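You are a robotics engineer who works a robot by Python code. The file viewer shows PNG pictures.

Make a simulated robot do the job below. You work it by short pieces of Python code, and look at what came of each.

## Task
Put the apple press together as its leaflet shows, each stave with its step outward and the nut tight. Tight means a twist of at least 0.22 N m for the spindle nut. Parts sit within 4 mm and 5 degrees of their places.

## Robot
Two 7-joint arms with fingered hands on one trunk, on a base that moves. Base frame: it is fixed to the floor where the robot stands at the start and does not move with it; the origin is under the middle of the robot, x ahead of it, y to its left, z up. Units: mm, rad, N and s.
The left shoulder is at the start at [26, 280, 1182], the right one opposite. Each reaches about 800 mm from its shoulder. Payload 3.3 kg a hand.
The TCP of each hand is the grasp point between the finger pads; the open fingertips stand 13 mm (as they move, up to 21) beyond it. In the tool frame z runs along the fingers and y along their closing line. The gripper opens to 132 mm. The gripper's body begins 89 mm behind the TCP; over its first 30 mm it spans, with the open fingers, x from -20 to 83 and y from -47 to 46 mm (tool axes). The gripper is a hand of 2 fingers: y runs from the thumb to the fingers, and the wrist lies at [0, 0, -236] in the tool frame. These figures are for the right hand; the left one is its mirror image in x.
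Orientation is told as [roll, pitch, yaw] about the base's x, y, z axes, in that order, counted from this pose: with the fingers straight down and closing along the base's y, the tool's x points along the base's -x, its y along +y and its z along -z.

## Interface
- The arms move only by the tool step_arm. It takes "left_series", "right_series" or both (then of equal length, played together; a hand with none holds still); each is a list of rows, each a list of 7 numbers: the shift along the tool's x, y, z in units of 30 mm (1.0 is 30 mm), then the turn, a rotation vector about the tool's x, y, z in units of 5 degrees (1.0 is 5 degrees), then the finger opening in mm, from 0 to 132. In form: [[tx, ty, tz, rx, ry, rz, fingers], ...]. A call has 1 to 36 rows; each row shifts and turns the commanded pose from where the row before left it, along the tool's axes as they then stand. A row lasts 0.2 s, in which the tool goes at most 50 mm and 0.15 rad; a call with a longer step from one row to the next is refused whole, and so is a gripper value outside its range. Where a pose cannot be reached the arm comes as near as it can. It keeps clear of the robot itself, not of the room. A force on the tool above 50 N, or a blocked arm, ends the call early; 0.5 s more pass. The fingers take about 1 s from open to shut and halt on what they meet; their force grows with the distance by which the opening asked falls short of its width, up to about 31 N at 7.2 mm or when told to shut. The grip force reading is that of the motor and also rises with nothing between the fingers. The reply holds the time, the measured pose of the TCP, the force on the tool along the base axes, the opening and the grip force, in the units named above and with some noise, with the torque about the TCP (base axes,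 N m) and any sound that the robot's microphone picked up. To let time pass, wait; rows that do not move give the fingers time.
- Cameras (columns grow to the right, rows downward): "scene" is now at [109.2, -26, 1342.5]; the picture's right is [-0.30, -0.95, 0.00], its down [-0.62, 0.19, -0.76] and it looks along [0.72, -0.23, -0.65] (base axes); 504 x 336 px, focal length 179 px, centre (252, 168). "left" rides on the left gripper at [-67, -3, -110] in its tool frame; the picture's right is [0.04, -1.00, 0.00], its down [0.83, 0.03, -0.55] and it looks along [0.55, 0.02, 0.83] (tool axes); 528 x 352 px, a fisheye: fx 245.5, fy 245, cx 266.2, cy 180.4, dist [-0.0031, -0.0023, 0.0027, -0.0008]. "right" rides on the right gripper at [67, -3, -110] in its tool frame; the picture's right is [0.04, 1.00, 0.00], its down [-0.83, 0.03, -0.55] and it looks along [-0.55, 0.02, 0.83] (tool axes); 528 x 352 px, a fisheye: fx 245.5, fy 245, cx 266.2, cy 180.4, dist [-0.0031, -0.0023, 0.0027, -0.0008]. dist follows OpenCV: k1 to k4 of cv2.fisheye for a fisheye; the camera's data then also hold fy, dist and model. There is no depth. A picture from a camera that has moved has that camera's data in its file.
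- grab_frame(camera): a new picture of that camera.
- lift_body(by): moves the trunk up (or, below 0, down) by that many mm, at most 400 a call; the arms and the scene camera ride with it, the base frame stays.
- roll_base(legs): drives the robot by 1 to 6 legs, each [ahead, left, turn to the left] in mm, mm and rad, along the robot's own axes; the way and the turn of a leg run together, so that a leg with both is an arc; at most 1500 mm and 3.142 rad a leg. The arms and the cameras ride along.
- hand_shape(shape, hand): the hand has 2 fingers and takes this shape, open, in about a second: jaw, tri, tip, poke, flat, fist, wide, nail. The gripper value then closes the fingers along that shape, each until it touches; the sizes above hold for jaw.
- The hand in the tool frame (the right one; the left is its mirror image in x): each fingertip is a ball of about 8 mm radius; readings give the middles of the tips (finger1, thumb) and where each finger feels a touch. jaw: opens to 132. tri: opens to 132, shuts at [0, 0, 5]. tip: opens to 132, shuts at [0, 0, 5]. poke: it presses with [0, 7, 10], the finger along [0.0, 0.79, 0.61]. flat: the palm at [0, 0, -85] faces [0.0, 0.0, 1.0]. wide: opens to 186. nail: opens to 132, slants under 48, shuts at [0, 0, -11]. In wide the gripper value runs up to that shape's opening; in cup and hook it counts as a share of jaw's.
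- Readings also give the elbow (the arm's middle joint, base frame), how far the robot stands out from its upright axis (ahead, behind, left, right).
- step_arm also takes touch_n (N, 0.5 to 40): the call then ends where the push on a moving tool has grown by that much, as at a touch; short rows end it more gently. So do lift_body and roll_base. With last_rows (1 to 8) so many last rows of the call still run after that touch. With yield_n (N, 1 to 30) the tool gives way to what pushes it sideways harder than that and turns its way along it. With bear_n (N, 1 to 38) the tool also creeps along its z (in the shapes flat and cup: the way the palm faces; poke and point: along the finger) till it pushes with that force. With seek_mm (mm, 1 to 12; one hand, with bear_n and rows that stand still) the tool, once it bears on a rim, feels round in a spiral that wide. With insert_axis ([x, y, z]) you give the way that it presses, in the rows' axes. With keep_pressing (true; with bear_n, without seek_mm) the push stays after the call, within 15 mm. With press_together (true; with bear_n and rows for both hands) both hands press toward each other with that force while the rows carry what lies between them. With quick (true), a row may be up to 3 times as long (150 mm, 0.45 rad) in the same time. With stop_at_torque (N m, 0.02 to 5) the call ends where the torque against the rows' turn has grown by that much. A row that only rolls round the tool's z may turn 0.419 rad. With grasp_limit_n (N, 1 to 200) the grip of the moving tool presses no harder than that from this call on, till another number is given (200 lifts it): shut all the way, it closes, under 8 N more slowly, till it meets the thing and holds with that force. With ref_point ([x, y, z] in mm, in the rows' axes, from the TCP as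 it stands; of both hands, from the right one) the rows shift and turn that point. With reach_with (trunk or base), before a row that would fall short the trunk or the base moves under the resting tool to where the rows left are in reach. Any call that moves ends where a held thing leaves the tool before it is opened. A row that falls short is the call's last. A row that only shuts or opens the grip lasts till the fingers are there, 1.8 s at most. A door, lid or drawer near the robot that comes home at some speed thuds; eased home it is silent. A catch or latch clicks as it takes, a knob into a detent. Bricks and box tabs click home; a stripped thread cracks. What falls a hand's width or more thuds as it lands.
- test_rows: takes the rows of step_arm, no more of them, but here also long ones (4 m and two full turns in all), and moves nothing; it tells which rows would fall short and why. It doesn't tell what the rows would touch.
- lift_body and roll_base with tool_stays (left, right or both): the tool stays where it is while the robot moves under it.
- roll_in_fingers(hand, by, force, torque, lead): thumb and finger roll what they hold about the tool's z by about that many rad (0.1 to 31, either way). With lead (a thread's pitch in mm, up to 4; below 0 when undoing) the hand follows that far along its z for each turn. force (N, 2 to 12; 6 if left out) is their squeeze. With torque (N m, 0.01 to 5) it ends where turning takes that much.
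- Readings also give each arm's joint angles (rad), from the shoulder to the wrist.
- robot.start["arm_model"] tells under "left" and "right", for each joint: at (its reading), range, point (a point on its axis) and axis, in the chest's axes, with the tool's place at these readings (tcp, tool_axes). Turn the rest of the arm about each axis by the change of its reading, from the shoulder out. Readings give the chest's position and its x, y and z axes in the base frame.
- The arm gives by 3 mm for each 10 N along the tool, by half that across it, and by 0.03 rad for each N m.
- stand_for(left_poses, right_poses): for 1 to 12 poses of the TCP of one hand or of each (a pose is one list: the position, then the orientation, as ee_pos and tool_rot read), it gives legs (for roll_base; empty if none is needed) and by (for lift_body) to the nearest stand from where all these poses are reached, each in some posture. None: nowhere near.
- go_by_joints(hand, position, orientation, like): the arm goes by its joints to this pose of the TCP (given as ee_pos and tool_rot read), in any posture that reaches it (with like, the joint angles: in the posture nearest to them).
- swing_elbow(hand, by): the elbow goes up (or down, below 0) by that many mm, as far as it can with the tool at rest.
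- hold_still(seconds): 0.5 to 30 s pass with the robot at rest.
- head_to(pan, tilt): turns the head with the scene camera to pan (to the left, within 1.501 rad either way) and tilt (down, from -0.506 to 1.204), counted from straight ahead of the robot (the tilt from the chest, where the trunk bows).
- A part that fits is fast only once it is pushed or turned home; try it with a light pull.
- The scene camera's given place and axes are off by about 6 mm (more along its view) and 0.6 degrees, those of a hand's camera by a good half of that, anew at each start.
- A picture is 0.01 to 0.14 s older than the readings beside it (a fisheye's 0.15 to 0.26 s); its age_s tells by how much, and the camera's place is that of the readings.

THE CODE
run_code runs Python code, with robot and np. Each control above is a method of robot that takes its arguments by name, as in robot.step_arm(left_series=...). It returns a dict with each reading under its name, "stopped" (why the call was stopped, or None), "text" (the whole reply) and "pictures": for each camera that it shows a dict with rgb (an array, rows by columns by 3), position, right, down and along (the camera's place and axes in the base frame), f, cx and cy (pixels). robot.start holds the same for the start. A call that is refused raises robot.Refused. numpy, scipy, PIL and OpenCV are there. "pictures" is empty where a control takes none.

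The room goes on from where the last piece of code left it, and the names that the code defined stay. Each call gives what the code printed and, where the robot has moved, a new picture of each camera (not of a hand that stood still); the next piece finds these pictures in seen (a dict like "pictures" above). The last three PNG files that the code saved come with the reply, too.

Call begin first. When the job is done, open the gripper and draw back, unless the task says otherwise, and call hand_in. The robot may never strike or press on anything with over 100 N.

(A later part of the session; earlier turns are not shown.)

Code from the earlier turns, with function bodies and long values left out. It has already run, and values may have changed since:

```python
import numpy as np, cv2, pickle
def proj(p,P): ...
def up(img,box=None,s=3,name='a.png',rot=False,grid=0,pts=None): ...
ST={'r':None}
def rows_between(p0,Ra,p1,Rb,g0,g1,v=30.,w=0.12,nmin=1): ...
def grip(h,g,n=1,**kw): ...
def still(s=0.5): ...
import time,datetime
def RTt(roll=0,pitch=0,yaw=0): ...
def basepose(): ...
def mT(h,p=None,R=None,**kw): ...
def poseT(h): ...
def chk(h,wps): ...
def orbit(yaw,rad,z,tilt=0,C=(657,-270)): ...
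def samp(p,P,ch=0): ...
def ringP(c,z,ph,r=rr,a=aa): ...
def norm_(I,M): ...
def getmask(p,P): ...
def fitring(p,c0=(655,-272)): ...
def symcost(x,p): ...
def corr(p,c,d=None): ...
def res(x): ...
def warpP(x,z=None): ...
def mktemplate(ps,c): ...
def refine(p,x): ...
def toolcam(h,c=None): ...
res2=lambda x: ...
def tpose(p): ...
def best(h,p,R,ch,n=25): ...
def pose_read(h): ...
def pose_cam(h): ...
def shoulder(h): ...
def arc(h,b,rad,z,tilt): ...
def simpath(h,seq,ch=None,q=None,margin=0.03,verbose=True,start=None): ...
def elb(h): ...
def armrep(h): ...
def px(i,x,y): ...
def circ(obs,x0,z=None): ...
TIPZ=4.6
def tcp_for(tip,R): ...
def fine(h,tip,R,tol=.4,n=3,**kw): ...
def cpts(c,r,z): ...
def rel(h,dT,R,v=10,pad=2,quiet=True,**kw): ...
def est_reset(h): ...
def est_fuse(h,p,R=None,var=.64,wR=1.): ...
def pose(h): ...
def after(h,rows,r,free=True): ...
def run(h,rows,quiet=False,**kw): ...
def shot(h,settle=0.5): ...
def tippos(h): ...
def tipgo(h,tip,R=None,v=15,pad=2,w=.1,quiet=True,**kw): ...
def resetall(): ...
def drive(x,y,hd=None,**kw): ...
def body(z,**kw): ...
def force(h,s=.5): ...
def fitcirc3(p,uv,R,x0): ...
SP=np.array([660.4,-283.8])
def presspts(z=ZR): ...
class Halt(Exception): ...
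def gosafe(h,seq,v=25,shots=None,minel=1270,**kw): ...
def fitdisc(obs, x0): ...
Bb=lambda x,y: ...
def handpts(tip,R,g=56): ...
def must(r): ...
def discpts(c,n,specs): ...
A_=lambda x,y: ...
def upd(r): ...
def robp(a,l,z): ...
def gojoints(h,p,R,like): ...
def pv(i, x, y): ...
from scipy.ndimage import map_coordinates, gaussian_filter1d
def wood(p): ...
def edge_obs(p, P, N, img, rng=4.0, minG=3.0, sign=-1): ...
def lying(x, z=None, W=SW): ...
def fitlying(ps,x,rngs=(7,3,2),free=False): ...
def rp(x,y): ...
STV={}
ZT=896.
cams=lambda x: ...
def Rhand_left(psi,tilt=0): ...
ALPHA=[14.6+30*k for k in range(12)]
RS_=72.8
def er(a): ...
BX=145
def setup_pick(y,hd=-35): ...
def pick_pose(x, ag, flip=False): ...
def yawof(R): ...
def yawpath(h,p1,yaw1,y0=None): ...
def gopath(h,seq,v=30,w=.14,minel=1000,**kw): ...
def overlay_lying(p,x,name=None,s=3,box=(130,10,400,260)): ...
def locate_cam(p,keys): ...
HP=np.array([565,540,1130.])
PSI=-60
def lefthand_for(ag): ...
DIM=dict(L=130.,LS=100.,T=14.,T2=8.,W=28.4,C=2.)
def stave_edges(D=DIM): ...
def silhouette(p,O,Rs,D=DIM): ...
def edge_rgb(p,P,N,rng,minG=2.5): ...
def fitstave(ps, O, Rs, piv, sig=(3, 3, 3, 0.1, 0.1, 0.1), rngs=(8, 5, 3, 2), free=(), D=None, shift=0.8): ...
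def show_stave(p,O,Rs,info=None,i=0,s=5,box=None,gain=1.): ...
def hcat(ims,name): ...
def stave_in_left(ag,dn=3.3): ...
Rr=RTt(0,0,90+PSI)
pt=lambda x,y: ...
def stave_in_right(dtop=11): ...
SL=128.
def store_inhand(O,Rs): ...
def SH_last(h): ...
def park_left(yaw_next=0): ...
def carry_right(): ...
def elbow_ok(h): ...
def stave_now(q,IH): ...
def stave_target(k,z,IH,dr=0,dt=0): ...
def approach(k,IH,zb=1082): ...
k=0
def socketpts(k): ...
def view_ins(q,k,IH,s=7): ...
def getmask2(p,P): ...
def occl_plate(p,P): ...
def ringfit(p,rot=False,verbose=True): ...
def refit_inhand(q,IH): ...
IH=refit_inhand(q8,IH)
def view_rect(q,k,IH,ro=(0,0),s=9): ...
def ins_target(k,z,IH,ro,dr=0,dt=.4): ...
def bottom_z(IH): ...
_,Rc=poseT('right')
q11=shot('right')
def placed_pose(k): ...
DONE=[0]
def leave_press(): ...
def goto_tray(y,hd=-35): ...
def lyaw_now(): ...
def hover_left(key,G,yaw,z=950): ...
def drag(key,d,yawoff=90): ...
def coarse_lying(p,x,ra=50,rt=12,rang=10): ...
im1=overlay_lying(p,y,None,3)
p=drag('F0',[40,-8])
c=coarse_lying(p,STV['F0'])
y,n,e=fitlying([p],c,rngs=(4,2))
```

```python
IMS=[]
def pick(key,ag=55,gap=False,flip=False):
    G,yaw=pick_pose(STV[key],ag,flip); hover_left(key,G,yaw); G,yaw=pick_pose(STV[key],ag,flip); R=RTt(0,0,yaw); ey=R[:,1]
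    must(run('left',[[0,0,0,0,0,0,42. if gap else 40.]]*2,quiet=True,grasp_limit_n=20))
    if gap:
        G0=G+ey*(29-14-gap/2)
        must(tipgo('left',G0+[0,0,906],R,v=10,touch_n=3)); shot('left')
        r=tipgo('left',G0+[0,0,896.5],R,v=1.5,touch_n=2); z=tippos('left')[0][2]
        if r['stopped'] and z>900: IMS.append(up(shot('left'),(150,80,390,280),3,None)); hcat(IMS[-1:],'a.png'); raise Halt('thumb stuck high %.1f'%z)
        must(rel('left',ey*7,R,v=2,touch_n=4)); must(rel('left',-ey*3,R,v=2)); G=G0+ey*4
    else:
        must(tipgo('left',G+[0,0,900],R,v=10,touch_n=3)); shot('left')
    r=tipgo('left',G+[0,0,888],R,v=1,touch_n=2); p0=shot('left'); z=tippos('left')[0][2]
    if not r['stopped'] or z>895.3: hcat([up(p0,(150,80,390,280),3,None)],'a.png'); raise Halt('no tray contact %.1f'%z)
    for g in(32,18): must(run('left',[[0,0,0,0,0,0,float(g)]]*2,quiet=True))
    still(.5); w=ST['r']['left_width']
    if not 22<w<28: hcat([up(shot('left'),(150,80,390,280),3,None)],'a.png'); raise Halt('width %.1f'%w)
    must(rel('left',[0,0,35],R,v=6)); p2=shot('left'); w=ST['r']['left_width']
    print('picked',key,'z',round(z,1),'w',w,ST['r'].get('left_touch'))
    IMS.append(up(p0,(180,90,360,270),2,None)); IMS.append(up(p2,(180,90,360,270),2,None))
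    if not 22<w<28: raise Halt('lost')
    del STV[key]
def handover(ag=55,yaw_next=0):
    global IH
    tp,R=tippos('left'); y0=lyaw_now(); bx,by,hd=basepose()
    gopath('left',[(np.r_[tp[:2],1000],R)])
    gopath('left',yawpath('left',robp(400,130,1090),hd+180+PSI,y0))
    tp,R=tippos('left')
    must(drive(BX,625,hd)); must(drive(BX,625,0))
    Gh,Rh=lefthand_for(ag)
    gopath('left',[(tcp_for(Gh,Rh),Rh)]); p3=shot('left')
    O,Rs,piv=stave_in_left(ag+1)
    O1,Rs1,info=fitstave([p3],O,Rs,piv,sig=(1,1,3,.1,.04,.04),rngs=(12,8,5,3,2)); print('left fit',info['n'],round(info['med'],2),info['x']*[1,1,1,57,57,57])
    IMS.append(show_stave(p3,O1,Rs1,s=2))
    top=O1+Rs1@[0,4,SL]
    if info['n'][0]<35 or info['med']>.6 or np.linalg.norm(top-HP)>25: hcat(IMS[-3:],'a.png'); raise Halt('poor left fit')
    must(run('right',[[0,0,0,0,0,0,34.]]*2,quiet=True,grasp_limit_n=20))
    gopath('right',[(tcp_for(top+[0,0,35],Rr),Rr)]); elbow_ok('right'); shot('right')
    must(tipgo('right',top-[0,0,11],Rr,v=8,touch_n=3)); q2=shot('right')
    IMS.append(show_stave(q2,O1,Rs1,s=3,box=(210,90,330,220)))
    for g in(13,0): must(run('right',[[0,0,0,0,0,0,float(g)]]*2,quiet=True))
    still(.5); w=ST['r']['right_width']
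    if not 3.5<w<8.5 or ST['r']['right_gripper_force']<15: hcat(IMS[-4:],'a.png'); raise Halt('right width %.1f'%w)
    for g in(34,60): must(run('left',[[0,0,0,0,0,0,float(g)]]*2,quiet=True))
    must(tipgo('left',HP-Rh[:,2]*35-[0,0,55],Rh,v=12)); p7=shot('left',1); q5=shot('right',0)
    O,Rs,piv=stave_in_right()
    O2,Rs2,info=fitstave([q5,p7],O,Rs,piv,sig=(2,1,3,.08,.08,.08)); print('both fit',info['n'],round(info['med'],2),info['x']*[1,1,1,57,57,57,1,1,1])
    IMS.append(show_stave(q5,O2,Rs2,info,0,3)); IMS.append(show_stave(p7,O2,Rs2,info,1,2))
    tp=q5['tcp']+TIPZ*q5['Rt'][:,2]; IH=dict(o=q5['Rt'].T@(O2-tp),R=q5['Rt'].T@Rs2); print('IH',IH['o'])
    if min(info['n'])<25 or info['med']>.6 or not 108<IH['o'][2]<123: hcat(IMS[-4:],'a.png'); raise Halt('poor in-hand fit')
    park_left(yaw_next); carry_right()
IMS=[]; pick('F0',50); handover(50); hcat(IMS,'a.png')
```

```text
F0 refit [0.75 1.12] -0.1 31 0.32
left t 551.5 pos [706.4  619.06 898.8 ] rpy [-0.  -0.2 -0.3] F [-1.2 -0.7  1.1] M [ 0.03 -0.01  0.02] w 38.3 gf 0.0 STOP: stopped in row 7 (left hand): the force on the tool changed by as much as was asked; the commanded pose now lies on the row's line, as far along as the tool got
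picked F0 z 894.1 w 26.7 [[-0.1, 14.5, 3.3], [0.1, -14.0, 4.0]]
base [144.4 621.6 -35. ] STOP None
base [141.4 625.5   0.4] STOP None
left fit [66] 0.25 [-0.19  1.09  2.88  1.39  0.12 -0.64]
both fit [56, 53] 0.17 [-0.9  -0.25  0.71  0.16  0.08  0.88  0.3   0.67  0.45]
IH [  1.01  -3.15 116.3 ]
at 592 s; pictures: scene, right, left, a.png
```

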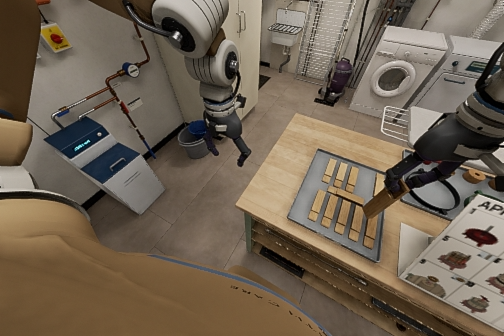

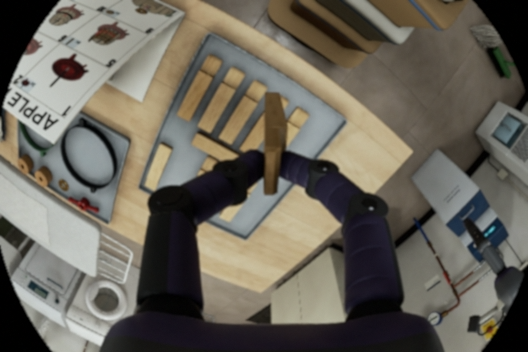

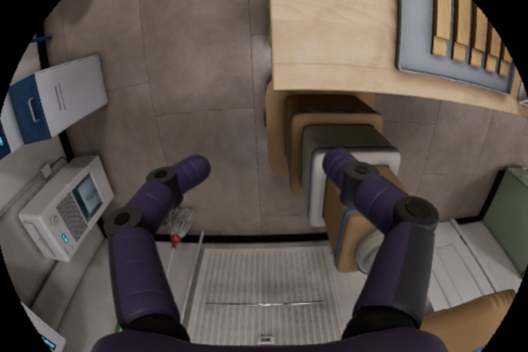

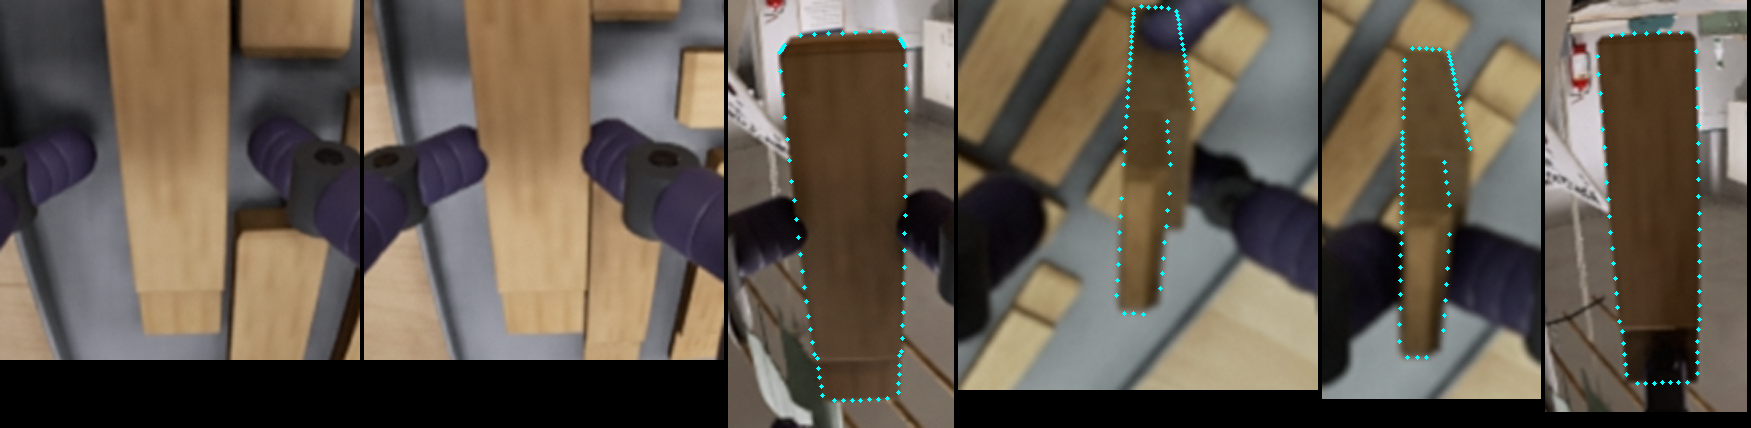

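```python
def to_press():
    assert tippos('right')[0][2]>1190 and tippos('right')[0][0]<550 and tippos('left')[0][0]<530 and tippos('left')[0][2]>1100
    must(drive(BX,-130,0)); must(drive(BX,-130,25))
    if ST['r']['right_width']<3.5: raise Halt('stave lost')
def insert(k,appr=True):
    global IH
    if appr: approach(k,IH)
    q=shot('right'); IH=refit_inhand(q,IH)
    must(tipgo('right',*stave_target(k,1062,IH),v=10,touch_n=3))
    must(tipgo('right',*stave_target(k,1000,IH),v=6,touch_n=2.5)); q=shot('right'); IH=refit_inhand(q,IH)
    must(tipgo('right',*stave_target(k,958,IH),v=6,touch_n=2.5)); q=shot('right'); IH=refit_inhand(q,IH)
    ro=ringfit(q) if k<9 else np.zeros(3)
    if np.linalg.norm(ro[:2])>2.: hcat([view_rect(q,k,IH,s=7)],'a.png'); raise Halt('ring offset large')
    must(tipgo('right',*ins_target(k,955,IH,ro),v=3)); q9=shot('right'); IMS.append(view_rect(q9,k,IH,ro,4))
    r=tipgo('right',*ins_target(k,923,IH,ro),v=1.5,touch_n=2); zb=bottom_z(IH); print('bottom',round(zb,1))
    if not r['stopped'] or zb>934: hcat([IMS[-1],view_ins(shot('right'),k,IH,5)],'a.png'); raise Halt('not home %.1f'%zb)
    release(k)
def release(k):
    _,Rc=poseT('right')
    must(rel('right',[0,0,-1.5],Rc,v=.75)); print('press',force('right'))
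    must(rel('right',[0,0,0.8],Rc,v=1))
    for g in(10,19): must(run('right',[[0,0,0,0,0,0,float(g)]],quiet=True))
    must(rel('right',[0,0,45],Rc,v=8)); q11=shot('right')
    IMS.append(show_stave(q11,*placed_pose(k),s=3,box=(150,10,350,190))); DONE.append(k)
IMS=[]; to_press(); robot.head_to(pan=-0.85,tilt=0.75); insert(1); hcat(IMS,'a.png')
```

```text
base [ 153.  -133.5    0.5] STOP None
base [ 141.  -126.4   25.1] STOP None
inhand [57] 0.28 d [ 0.57 -0.17  0.1  -0.32  0.84 -1.87] o [  2.26  -3.94 116.15]
inhand [56] 0.29 d [-0.61  0.25 -0.05  0.02 -0.4   0.98] o [  2.    -3.64 116.21]
inhand [55] 0.23 d [-0.11 -0.    0.   -0.08 -0.12  0.18] o [  1.85  -3.81 116.2 ]
ring offset [0.32 0.26] rot deg 0.0 n 6390 rms 0.232
right t 620.6 pos [ 711.01 -236.57 1052.6 ] rpy [  0.1  -0.1 -45.9] F [0.9 0.  0. ] M [-0.02 -0.04  0.04] w 5.1 gf 19.6 STOP: stopped in row 20 (right hand): the force on the tool changed by as much as was asked; the commanded pose now lies on the row's line, as far along as the tool got
bottom 931.8
press [ 0.17 -0.26  3.93]
at 627 s; pictures: scene, right, left, a.png
```

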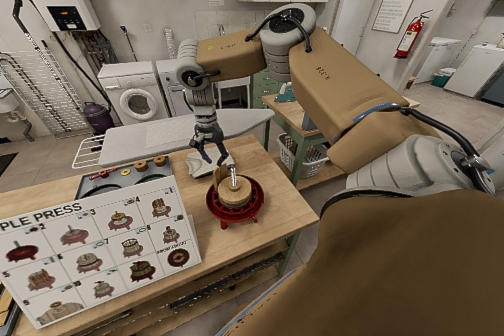

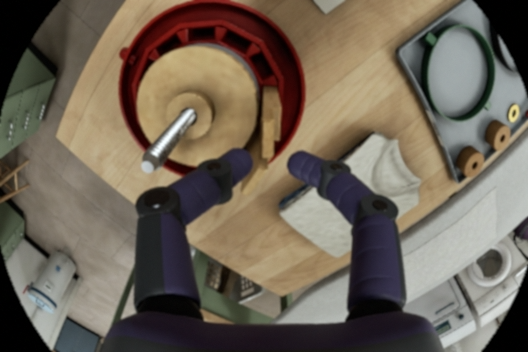

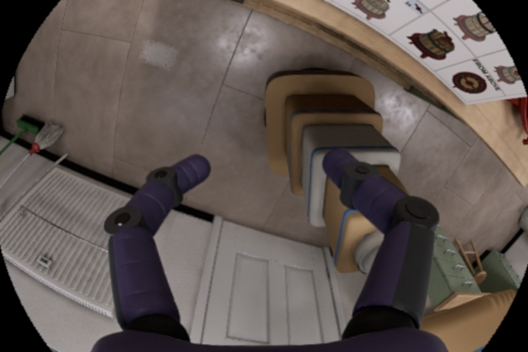

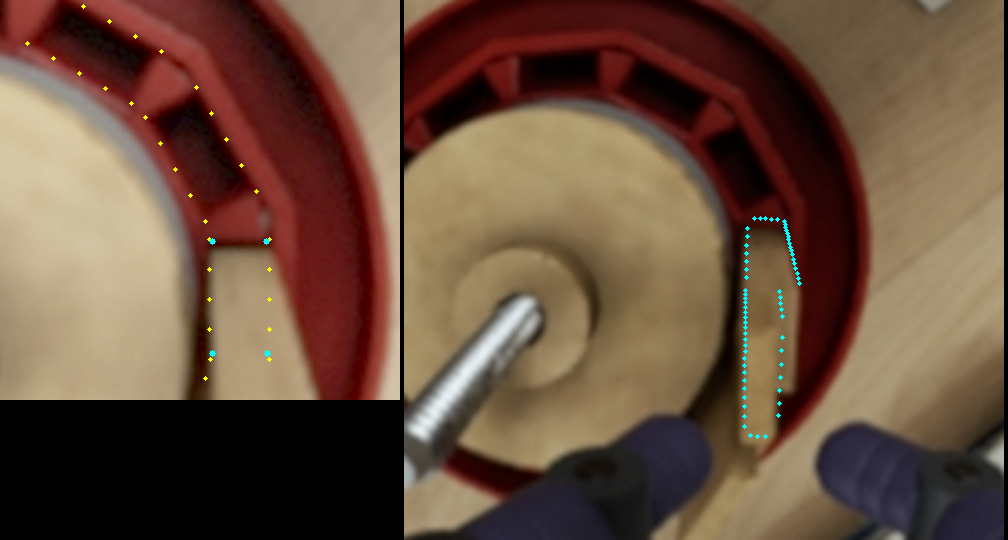

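```python
IMS=[]; leave_press(); goto_tray(STV['F1'][1]); robot.head_to(pan=0.5,tilt=0.9)
pick('F1',55,gap=18.15); hcat(IMS,'a.png')
```

```text
base [ 146.7 -128.9   -0.4] STOP None
base [144.5 400.1 -34.7] STOP None
F1 refit [-0.73  0.42] 0.2 31 0.31
left t 655.8 pos [626.51 598.43 899.3 ] rpy [-0.1 -0.1 -0.1] F [-0.2 -0.  -0.3] M [ 0.01 -0.02  0.02] w 41.5 gf 0.1 STOP: stopped in row 6 (left hand): the force on the tool changed by as much as was asked; the commanded pose now lies on the row's line, as far along as the tool got
picked F1 z 894.2 w 24.6 [[0.4, 16.3, 3.5], [0.2, -13.3, 3.9]]
at 661 s; pictures: scene, right, left, a.png
```

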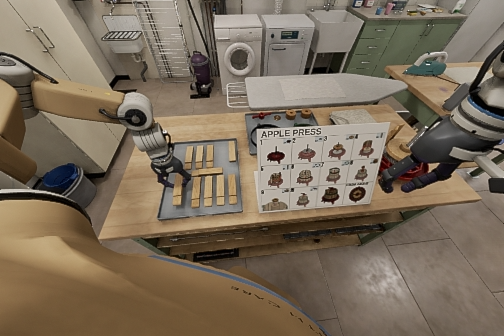

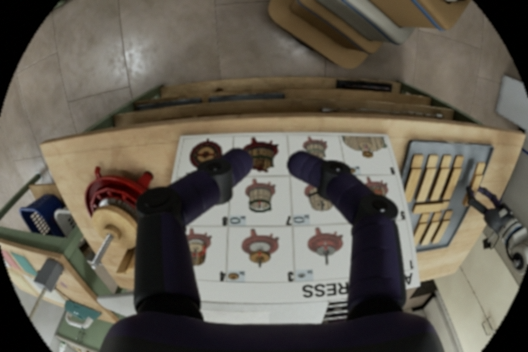

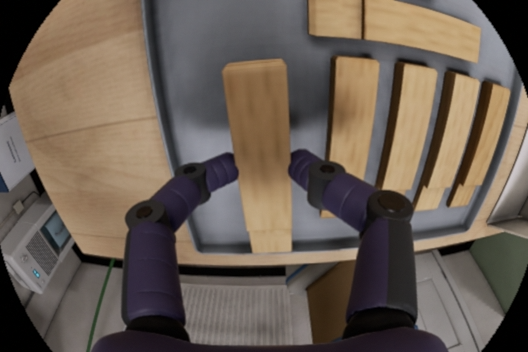

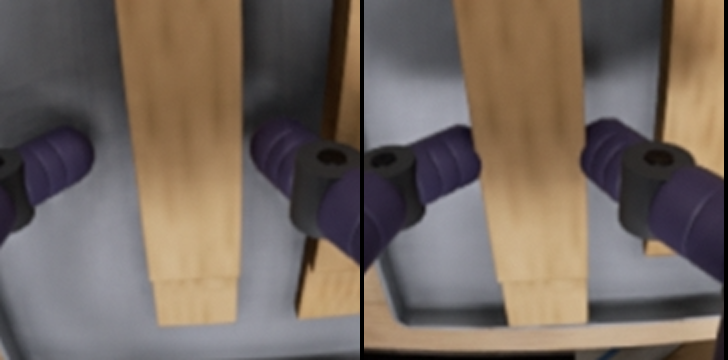

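```python
IMS=[]; handover(55); hcat(IMS,'a.png'); IMS=[]; to_press(); robot.head_to(pan=-0.85,tilt=0.75); insert(2); hcat(IMS,'b.png'); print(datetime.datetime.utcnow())
```

```text
base [142.9 626.4 -34.7] STOP None
base [148.1 626.6  -0. ] STOP None
left fit [64] 0.19 [-1.31  1.79  2.08  1.6   1.43 -0.73]
Traceback (most recent call last):
  File "code99", line 2, in <module>
    IMS=[]; handover(55); hcat(IMS,'a.png'); IMS=[]; to_press(); robot.head_to(pan=-0.85,tilt=0.75); insert(2); hcat(IMS,'b.png'); print(datetime.datetime.utcnow())
            ~~~~~~~~^^^^
  File "code96", line 44, in handover
    if not 3.5<w<8.5 or ST['r']['right_gripper_force']<15: hcat(IMS[-4:],'a.png'); raise Halt('right width %.1f'%w)
                                                                                   ^^^^^^^^^^^^^^^^^^^^^^^^^^^^^^^^
Halt: right width 11.1
at 683 s; pictures: scene, right, left, a.png
```

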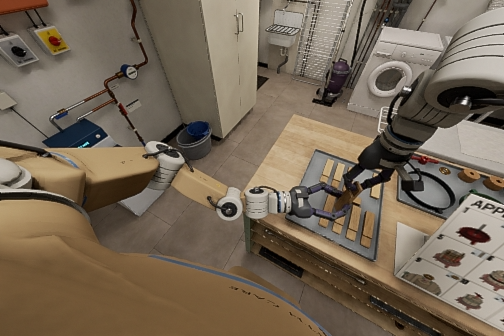

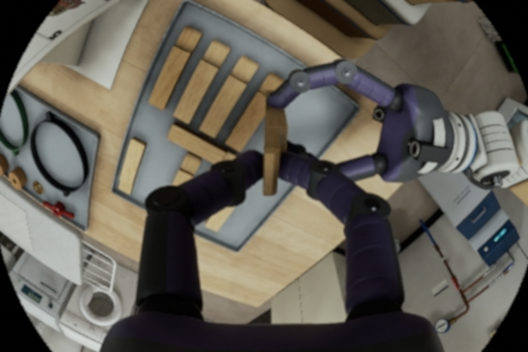

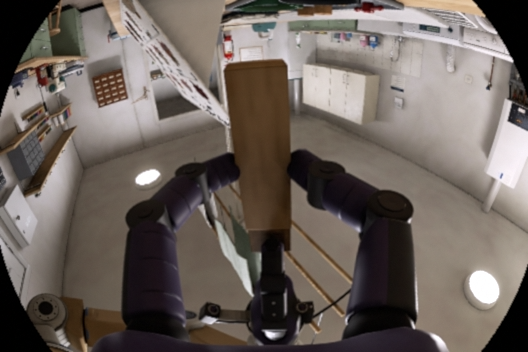

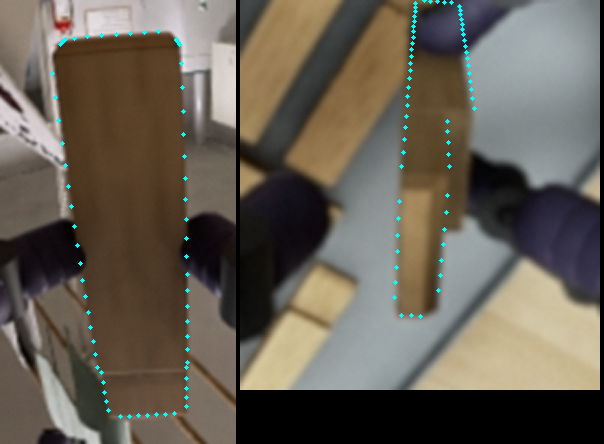

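```python
r=still(1); print({k:v for k,v in r.items() if k.startswith('right') and 'joint' not in k}, r['left_mean force'])
q=shot('right',0); hcat([up(q,(210,100,330,220),7,None,pts=proj(q,q['tcp']+np.array(r['right_fingertips'])@q['Rt'].T))],'a.png')
```

```text
{'right_ee_pos': [680.7, 383.9, 1123.8], 'right_tool_rot': [-0.003, -0.002, 0.281], 'right_contact_force': [-0.4, -0.5, 0.2], 'right_mean force': [-0.07, 0.02, -0.08], 'right_moment': [-0.01, -0.03, -0.01], 'right_width': 11.1, 'right_gripper_force': 19.9, 'right_shape': 'jaw', 'right_fingertips': [[0.0, 9.0, 3.0], [-0.1, -8.8, 3.1]], 'right_touch': [[0.1, 3.8, 2.3], [0.1, -4.2, 2.1]], 'right_elbow': [504.9, 266.6, 1494.5]} [0.01, 0.14, -0.14]
at 684 s; pictures: scene, a.png
```

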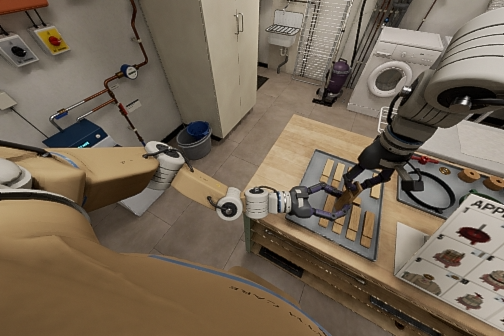

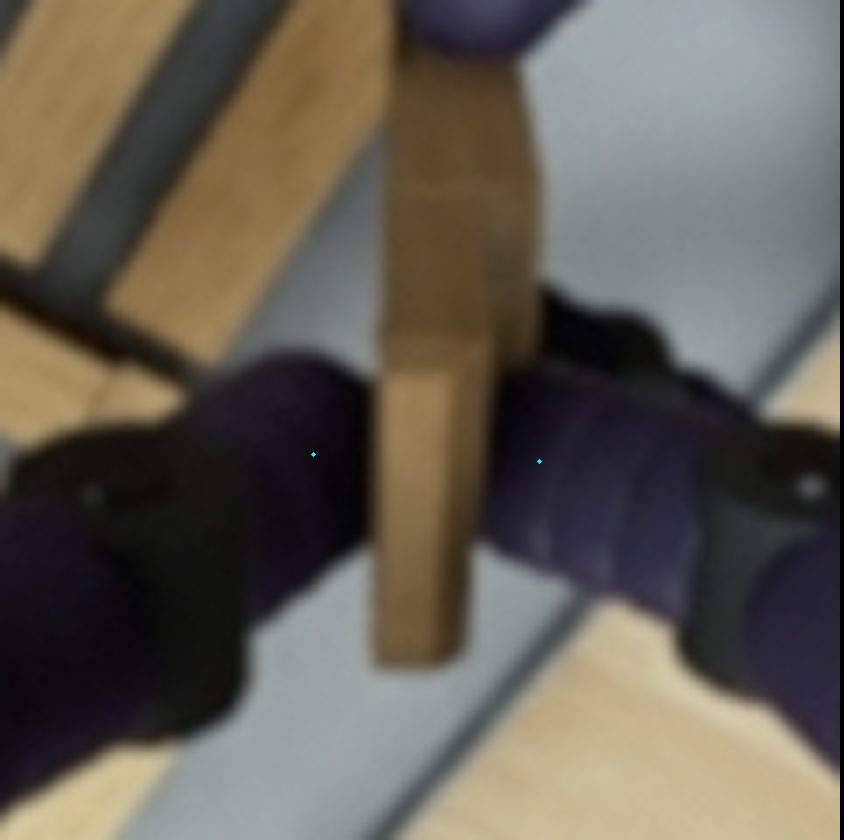

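```python
def sep(h): t=ST['r'][h+'_fingertips']; return t[0][1]-t[1][1]
def handover(ag=55,yaw_next=0):
    tp,R=tippos('left'); y0=lyaw_now(); bx,by,hd=basepose()
    gopath('left',[(np.r_[tp[:2],1000],R)])
    gopath('left',yawpath('left',robp(400,130,1090),hd+180+PSI,y0))
    must(drive(BX,625,hd)); must(drive(BX,625,0))
    Gh,Rh=lefthand_for(ag)
    gopath('left',[(tcp_for(Gh,Rh),Rh)]); p3=shot('left')
    O,Rs,piv=stave_in_left(ag+1)
    O1,Rs1,info=fitstave([p3],O,Rs,piv,sig=(1,1,3,.1,.04,.04),rngs=(12,8,5,3,2)); print('left fit',info['n'],round(info['med'],2),info['x']*[1,1,1,57,57,57])
    IMS.append(show_stave(p3,O1,Rs1,s=2))
    top=O1+Rs1@[0,4,SL]
    if info['n'][0]<35 or info['med']>.6 or np.linalg.norm(top-HP)>25: hcat(IMS[-3:],'a.png'); raise Halt('poor left fit')
    must(run('right',[[0,0,0,0,0,0,34.]]*2,quiet=True,grasp_limit_n=20))
    gopath('right',[(tcp_for(top+[0,0,35],Rr),Rr)]); elbow_ok('right'); shot('right')
    must(tipgo('right',top-[0,0,11],Rr,v=8,touch_n=3)); q2=shot('right')
    IMS.append(show_stave(q2,O1,Rs1,s=3,box=(210,90,330,220)))
    for g in(13,0): must(run('right',[[0,0,0,0,0,0,float(g)]]*2,quiet=True))
    still(.5); handover2(yaw_next)
def handover2(yaw_next=0):
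    global IH
    Rh=Rhand_left(PSI)
    if not 15<sep('right')<23 or ST['r']['right_gripper_force']<15: hcat(IMS[-4:],'a.png'); raise Halt('right tips %.1f'%sep('right'))
    for g in(34,60): must(run('left',[[0,0,0,0,0,0,float(g)]]*2,quiet=True))
    must(tipgo('left',HP-Rh[:,2]*35-[0,0,55],Rh,v=12)); p7=shot('left',1); q5=shot('right',0)
    O,Rs,piv=stave_in_right()
    O2,Rs2,info=fitstave([q5,p7],O,Rs,piv,sig=(2,1,3,.08,.08,.08)); print('both fit',info['n'],round(info['med'],2),info['x']*[1,1,1,57,57,57,1,1,1])
    IMS.append(show_stave(q5,O2,Rs2,info,0,3)); IMS.append(show_stave(p7,O2,Rs2,info,1,2))
    tp=q5['tcp']+TIPZ*q5['Rt'][:,2]; IH=dict(o=q5['Rt'].T@(O2-tp),R=q5['Rt'].T@Rs2); print('IH',IH['o'])
    if min(info['n'])<25 or info['med']>.6 or not 108<IH['o'][2]<123: hcat(IMS[-4:],'a.png'); raise Halt('poor in-hand fit')
    park_left(yaw_next); carry_right()
def to_press():
    assert tippos('right')[0][2]>1190 and tippos('right')[0][0]<550 and tippos('left')[0][0]<530 and tippos('left')[0][2]>1100
    must(drive(BX,-130,0)); must(drive(BX,-130,25))
    if sep('right')<15: raise Halt('stave lost')
handover2(); hcat(IMS,'a.png'); IMS=[]; to_press(); robot.head_to(pan=-0.85,tilt=0.75); insert(2); hcat(IMS,'b.png')
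```

```text
both fit [58, 53] 0.09 [-0.18 -0.5   0.32  0.41  1.12 -0.12  0.04  0.2   0.03]
IH [  2.49  -2.87 116.69]
base [ 141.5 -129.6   -0.4] STOP None
base [ 141.6 -131.1   25.4] STOP None
inhand [57] 0.32 d [ 0.28  0.15  0.07 -0.48  0.65 -1.  ] o [  3.62  -3.69 116.56]
inhand [56] 0.17 d [-0.3   0.47 -0.05 -1.09 -0.22  0.51] o [  3.46  -5.46 116.52]
inhand [55] 0.2 d [ 0.09  0.51  0.01 -0.25 -0.05  0.1 ] o [  3.26  -5.46 116.5 ]
ring offset [-0.52  1.19] rot deg -0.0 n 6492 rms 0.233
right t 724.5 pos [ 680.23 -216.28 1050.7 ] rpy [  1.3  -1.4 -14.8] F [-0.7  0.1  0.4] M [ 0.02  0.06 -0.01] w 10.0 gf 20.0 STOP: stopped in row 20 (right hand): the force on the tool changed by as much as was asked; the commanded pose now lies on the row's line, as far along as the tool got
bottom 929.5
press [ 0.21 -0.37  3.25]
at 730 s; pictures: scene, right, left, a.png, b.png
```

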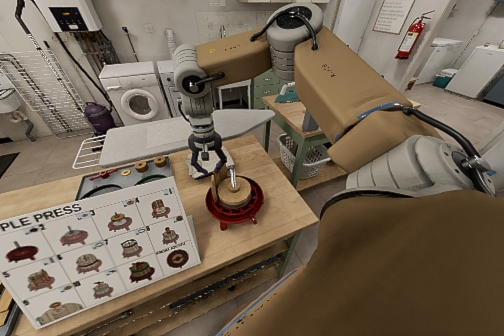

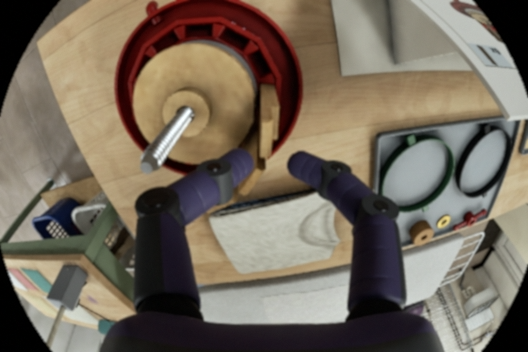

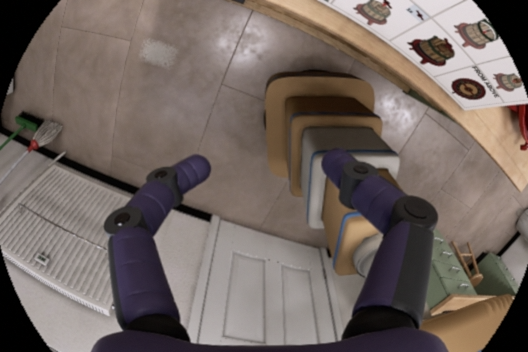

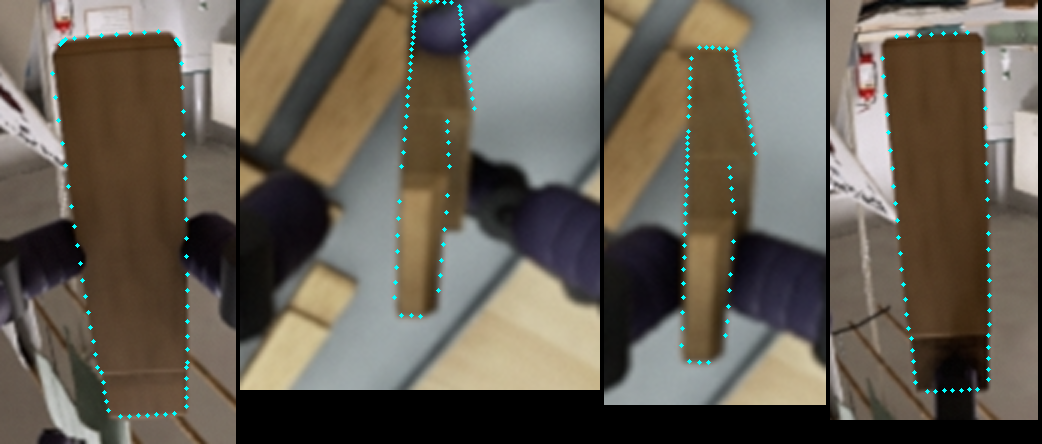

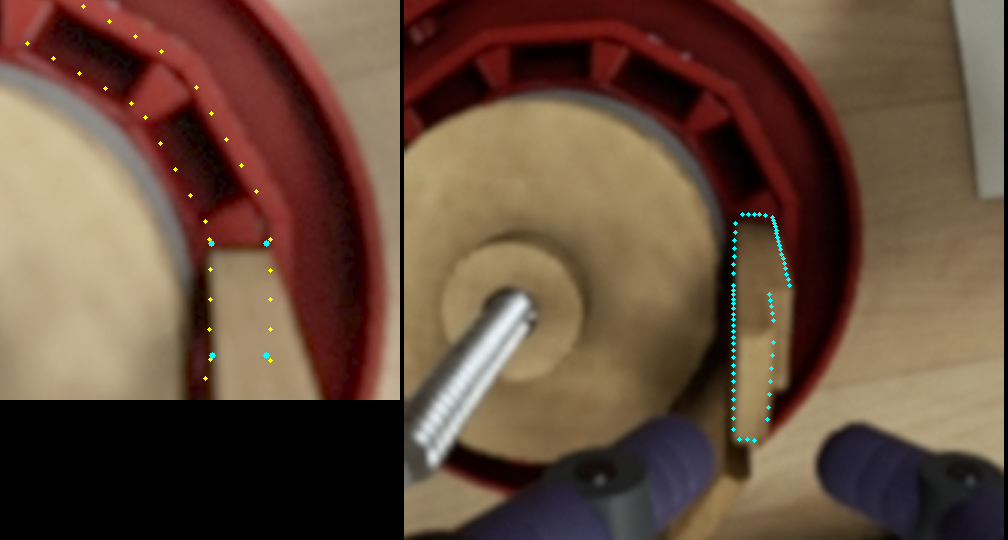

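```python
def cycle(key,k,ag=55,gap=18.15,flip=False,yaw_next=0):
    global IMS
    IMS=[]; leave_press(); goto_tray(STV[key][1]); robot.head_to(pan=0.3,tilt=0.9)
    pick(key,ag,gap=gap,flip=flip); handover(ag,yaw_next); hcat(IMS,'a.png'); IMS=[]
    to_press(); robot.head_to(pan=-0.85,tilt=0.75); insert(k); hcat(IMS,'b.png')
cycle('F2',3)
```

```text
base [ 148.9 -133.5   -0.1] STOP None
base [142.9 354.5 -34.8] STOP None
F2 refit [-0.79  0.86] 0.2 31 0.34
left t 757.5 pos [627.66 549.78 897.9 ] rpy [ 0.   0.1 -0.1] F [ 0.1 -0.6  0. ] M [ 0.01 -0.01  0.01] w 42.0 gf 0.1 STOP: stopped in row 6 (left hand): the force on the tool changed by as much as was asked; the commanded pose now lies on the row's line, as far along as the tool got
picked F2 z 893.4 w 24.3 [[-0.2, 15.0, 5.3], [0.2, -13.0, 3.8]]
base [143.7 626.4 -34.7] STOP None
base [141.4 629.    0.1] STOP None
left fit [66] 0.15 [-1.21  0.93  4.22  1.58  1.47 -0.67]
both fit [54, 52] 0.07 [-0.89  0.28  0.07  0.24  1.36  1.02  0.63  0.15  0.5 ]
IH [  3.69  -2.52 116.91]
base [ 143.1 -135.9   -0.3] STOP None
base [ 146.5 -130.9   25.1] STOP None
inhand [61] 0.3 d [ 0.08  0.1   0.03 -0.32  0.29 -0.27] o [  4.22  -3.07 116.84]
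inhand [57] 0.45 d [-0.06  1.04 -0.04 -1.27  0.15 -4.19] o [  4.86  -4.57 116.77]
inhand [60] 0.26 d [-0.12 -0.57 -0.01  0.68 -0.25  2.96] o [  4.36  -3.8  116.83]
ring offset [-0.63  0.41] rot deg -0.0 n 6538 rms 0.261
right t 823.7 pos [ 645.59 -216.63 1051.5 ] rpy [ 0.9 -1.6 15.1] F [ 0.2 -0.  -0.4] M [-0.02  0.    0.02] w 5.1 gf 20.2 STOP: stopped in row 19 (right hand): the force on the tool changed by as much as was asked; the commanded pose now lies on the row's line, as far along as the tool got
bottom 930.0
press [-0.32 -0.34  3.38]
at 830 s; pictures: scene, right, a.png, b.png
```

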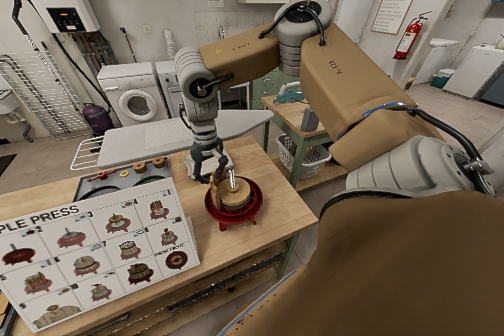

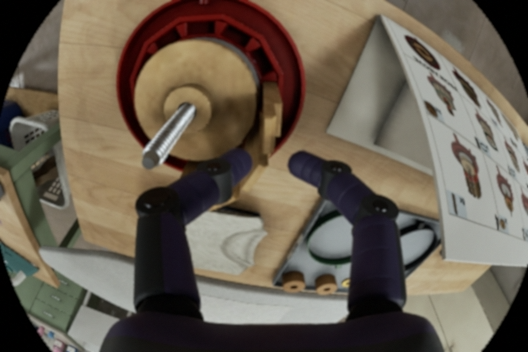

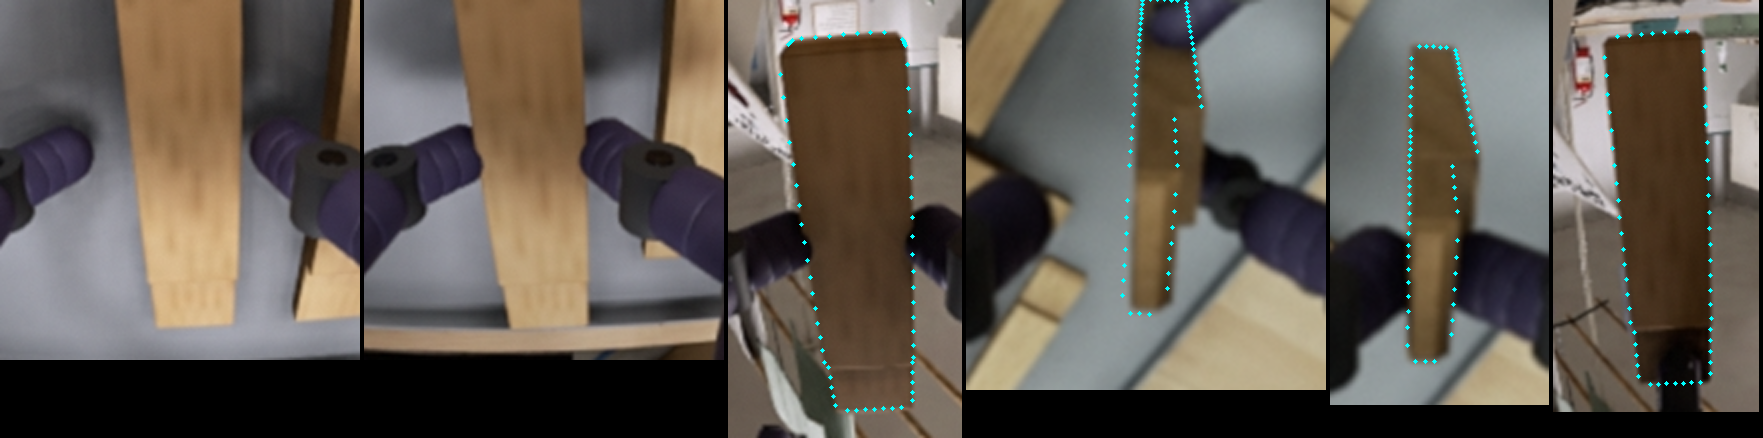

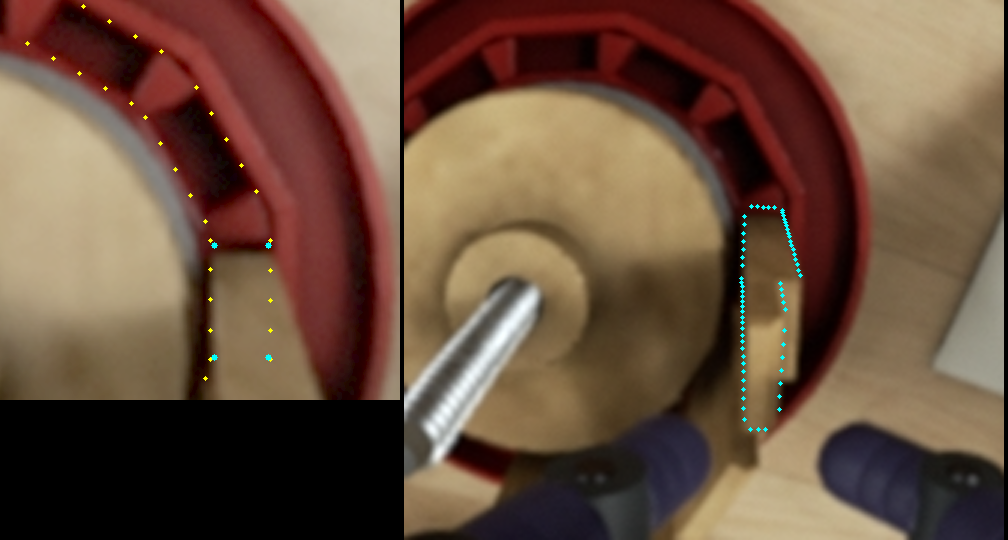

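```python
def refit_inhand(q,IH):
    O,Rs=stave_now(q,IH); piv=Rs.T@(q['tcp']+TIPZ*q['Rt'][:,2]-O)
    O2,Rs2,info=fitstave([q],O,Rs,piv,sig=(.5,.25,.2,.03,.03,.004),rngs=(5,3,2))
    tp=q['tcp']+TIPZ*q['Rt'][:,2]; J=dict(o=q['Rt'].T@(O2-tp),R=q['Rt'].T@Rs2)
    print('inhand',info['n'],round(info['med'],2),'d',info['x']*[1,1,1,57,57,57],'o',J['o']); return J
cycle('F3',4)
```

```text
base [ 146.6 -133.8   -0.3] STOP None
base [142.8 306.  -35.3] STOP None
F3 refit [-0.16 -1.46] -0.3 31 0.3
left t 855.2 pos [627.25 503.21 898.9 ] rpy [-0.  -0.2 -1.1] F [-0.5  0.8  0.5] M [0.01 0.   0.03] w 43.0 gf 0.0 STOP: stopped in row 4 (left hand): the force on the tool changed by as much as was asked; the commanded pose now lies on the row's line, as far along as the tool got
picked F3 z 894.1 w 22.9 [[-0.2, 15.4, 5.2], [-0.3, -11.9, 4.6]]
base [144.1 625.2 -35.3] STOP None
base [148.5 622.4   0.4] STOP None
left fit [64] 0.18 [-0.76 -0.85  2.66  5.01  0.56 -0.67]
both fit [56, 53] 0.23 [ 0.22 -1.11 -0.11  2.56  1.05 -4.15 -1.34  1.44 -0.05]
IH [  2.11   0.99 117.14]
base [ 144.4 -137.2    0.4] STOP None
base [ 146.1 -125.3   25.3] STOP None
inhand [58] 0.37 d [ 0.18  0.2   0.01 -2.53  0.12  2.59] o [  2.23  -4.   117.05]
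inhand [56] 0.24 d [-0.31  0.01 -0.04 -0.25 -0.03  0.13] o [  2.49  -4.5  117.07]
inhand [57] 0.15 d [ 0.09  0.02  0.   -0.07 -0.08  0.16] o [  2.23  -4.63 117.07]
ring offset [-1.2   0.77] rot deg 0.0 n 6368 rms 0.262
right t 922.6 pos [ 611.63 -232.57 1052.7 ] rpy [ 0.1 -0.9 45.7] F [ 1.1 -0.2  1.4] M [-0.   -0.04 -0.04] w 9.3 gf 19.5 STOP: stopped in row 19 (right hand): the force on the tool changed by as much as was asked; the commanded pose now lies on the row's line, as far along as the tool got
bottom 931.0
press [ 0.25 -0.18  3.6 ]
at 928 s; pictures: scene, right, left, a.png, b.png
```

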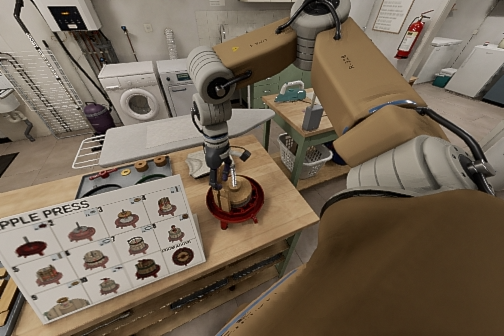

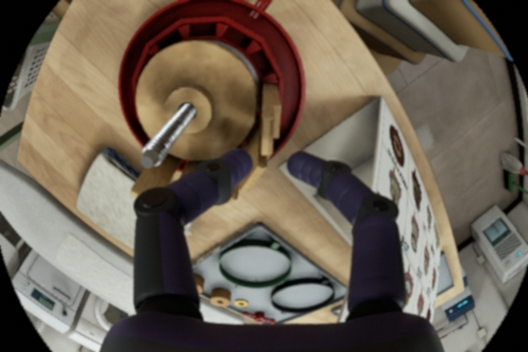

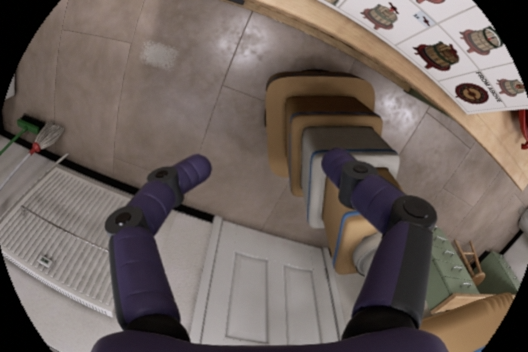

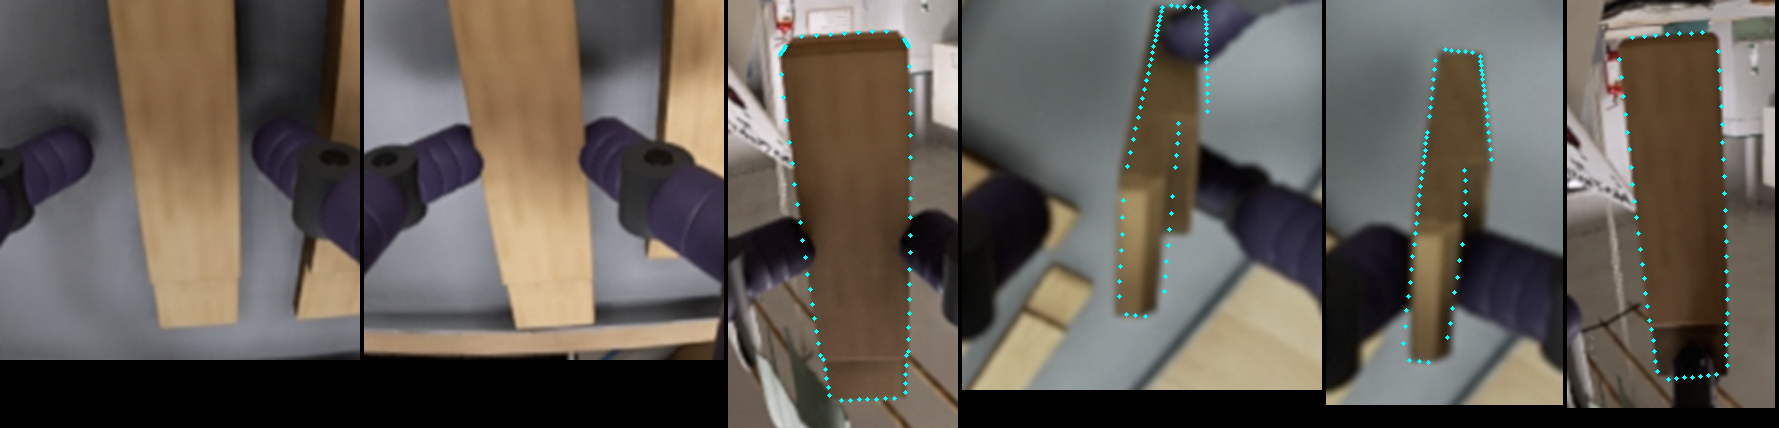

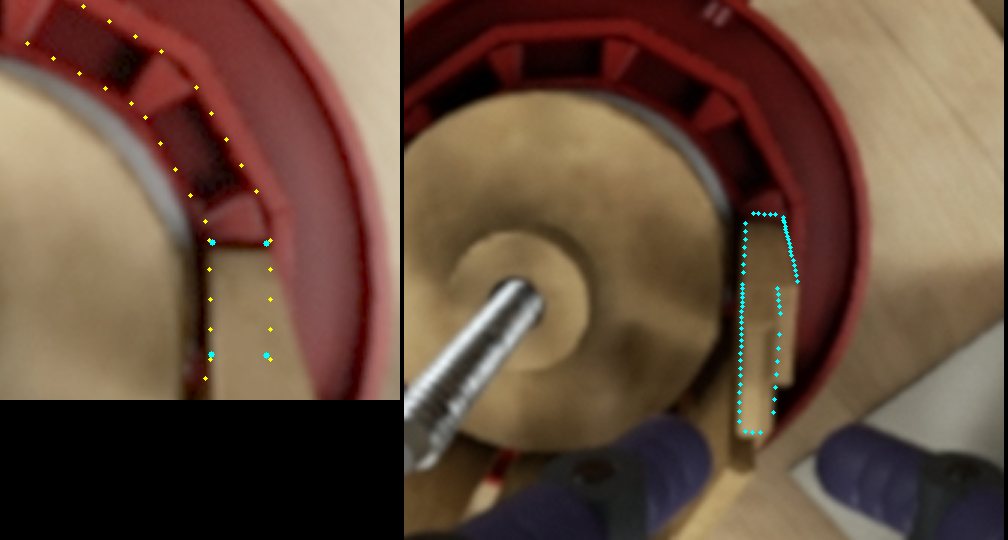

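```python
cycle('F4',5)
```

```text
base [ 144.1 -130.5   -0. ] STOP None
base [147.  259.7 -35.2] STOP None
F4 refit [-1.57 -1.15] -0.4 31 0.27
left t 954.7 pos [625.56 457.66 898.5 ] rpy [ 0.1 -0.3 -0.5] F [-0.2  1.2  0. ] M [-0.    0.01  0.02] w 42.2 gf 0.0 STOP: stopped in row 5 (left hand): the force on the tool changed by as much as was asked; the commanded pose now lies on the row's line, as far along as the tool got
picked F4 z 893.9 w 25.3 [[0.3, 14.8, 3.9], [0.1, -13.6, 3.5]]
base [140.7 622.8 -35.1] STOP None
base [146.6 628.    0.2] STOP None
left fit [65] 0.16 [-0.8   1.57  2.67  1.3   1.48 -0.47]
both fit [57, 53] 0.14 [ 1.17  0.38  1.19 -0.7   1.28  0.74 -0.71  0.18 -0.28]
IH [  1.4   -4.28 115.73]
base [ 146.4 -140.    -0.1] STOP None
base [ 139.3 -126.4   24.9] STOP None
inhand [56] 0.22 d [ 0.37 -0.28  0.04  0.07  0.59 -0.11] o [  2.22  -4.42 115.68]
inhand [56] 0.19 d [ 0.08 -0.07  0.02  0.19  0.13 -0.07] o [  2.41  -4.12 115.66]
inhand [56] 0.2 d [ 0.09 -0.01  0.02  0.02 -0.01 -0.03] o [  2.31  -4.09 115.65]
ring offset [-0.07 -0.68] rot deg 0.0 n 6604 rms 0.297
right t 1022.2 pos [ 591.94 -266.19 1051.  ] rpy [ 0.3 -1.8 74. ] F [0.2 0.1 1.3] M [-0.02 -0.   -0.01] w 5.2 gf 20.5 STOP: stopped in row 19 (right hand): the force on the tool changed by as much as was asked; the commanded pose now lies on the row's line, as far along as the tool got
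bottom 930.7
press [ 0.51 -0.55  3.51]
at 1028 s; pictures: scene, right, left, a.png, b.png
```

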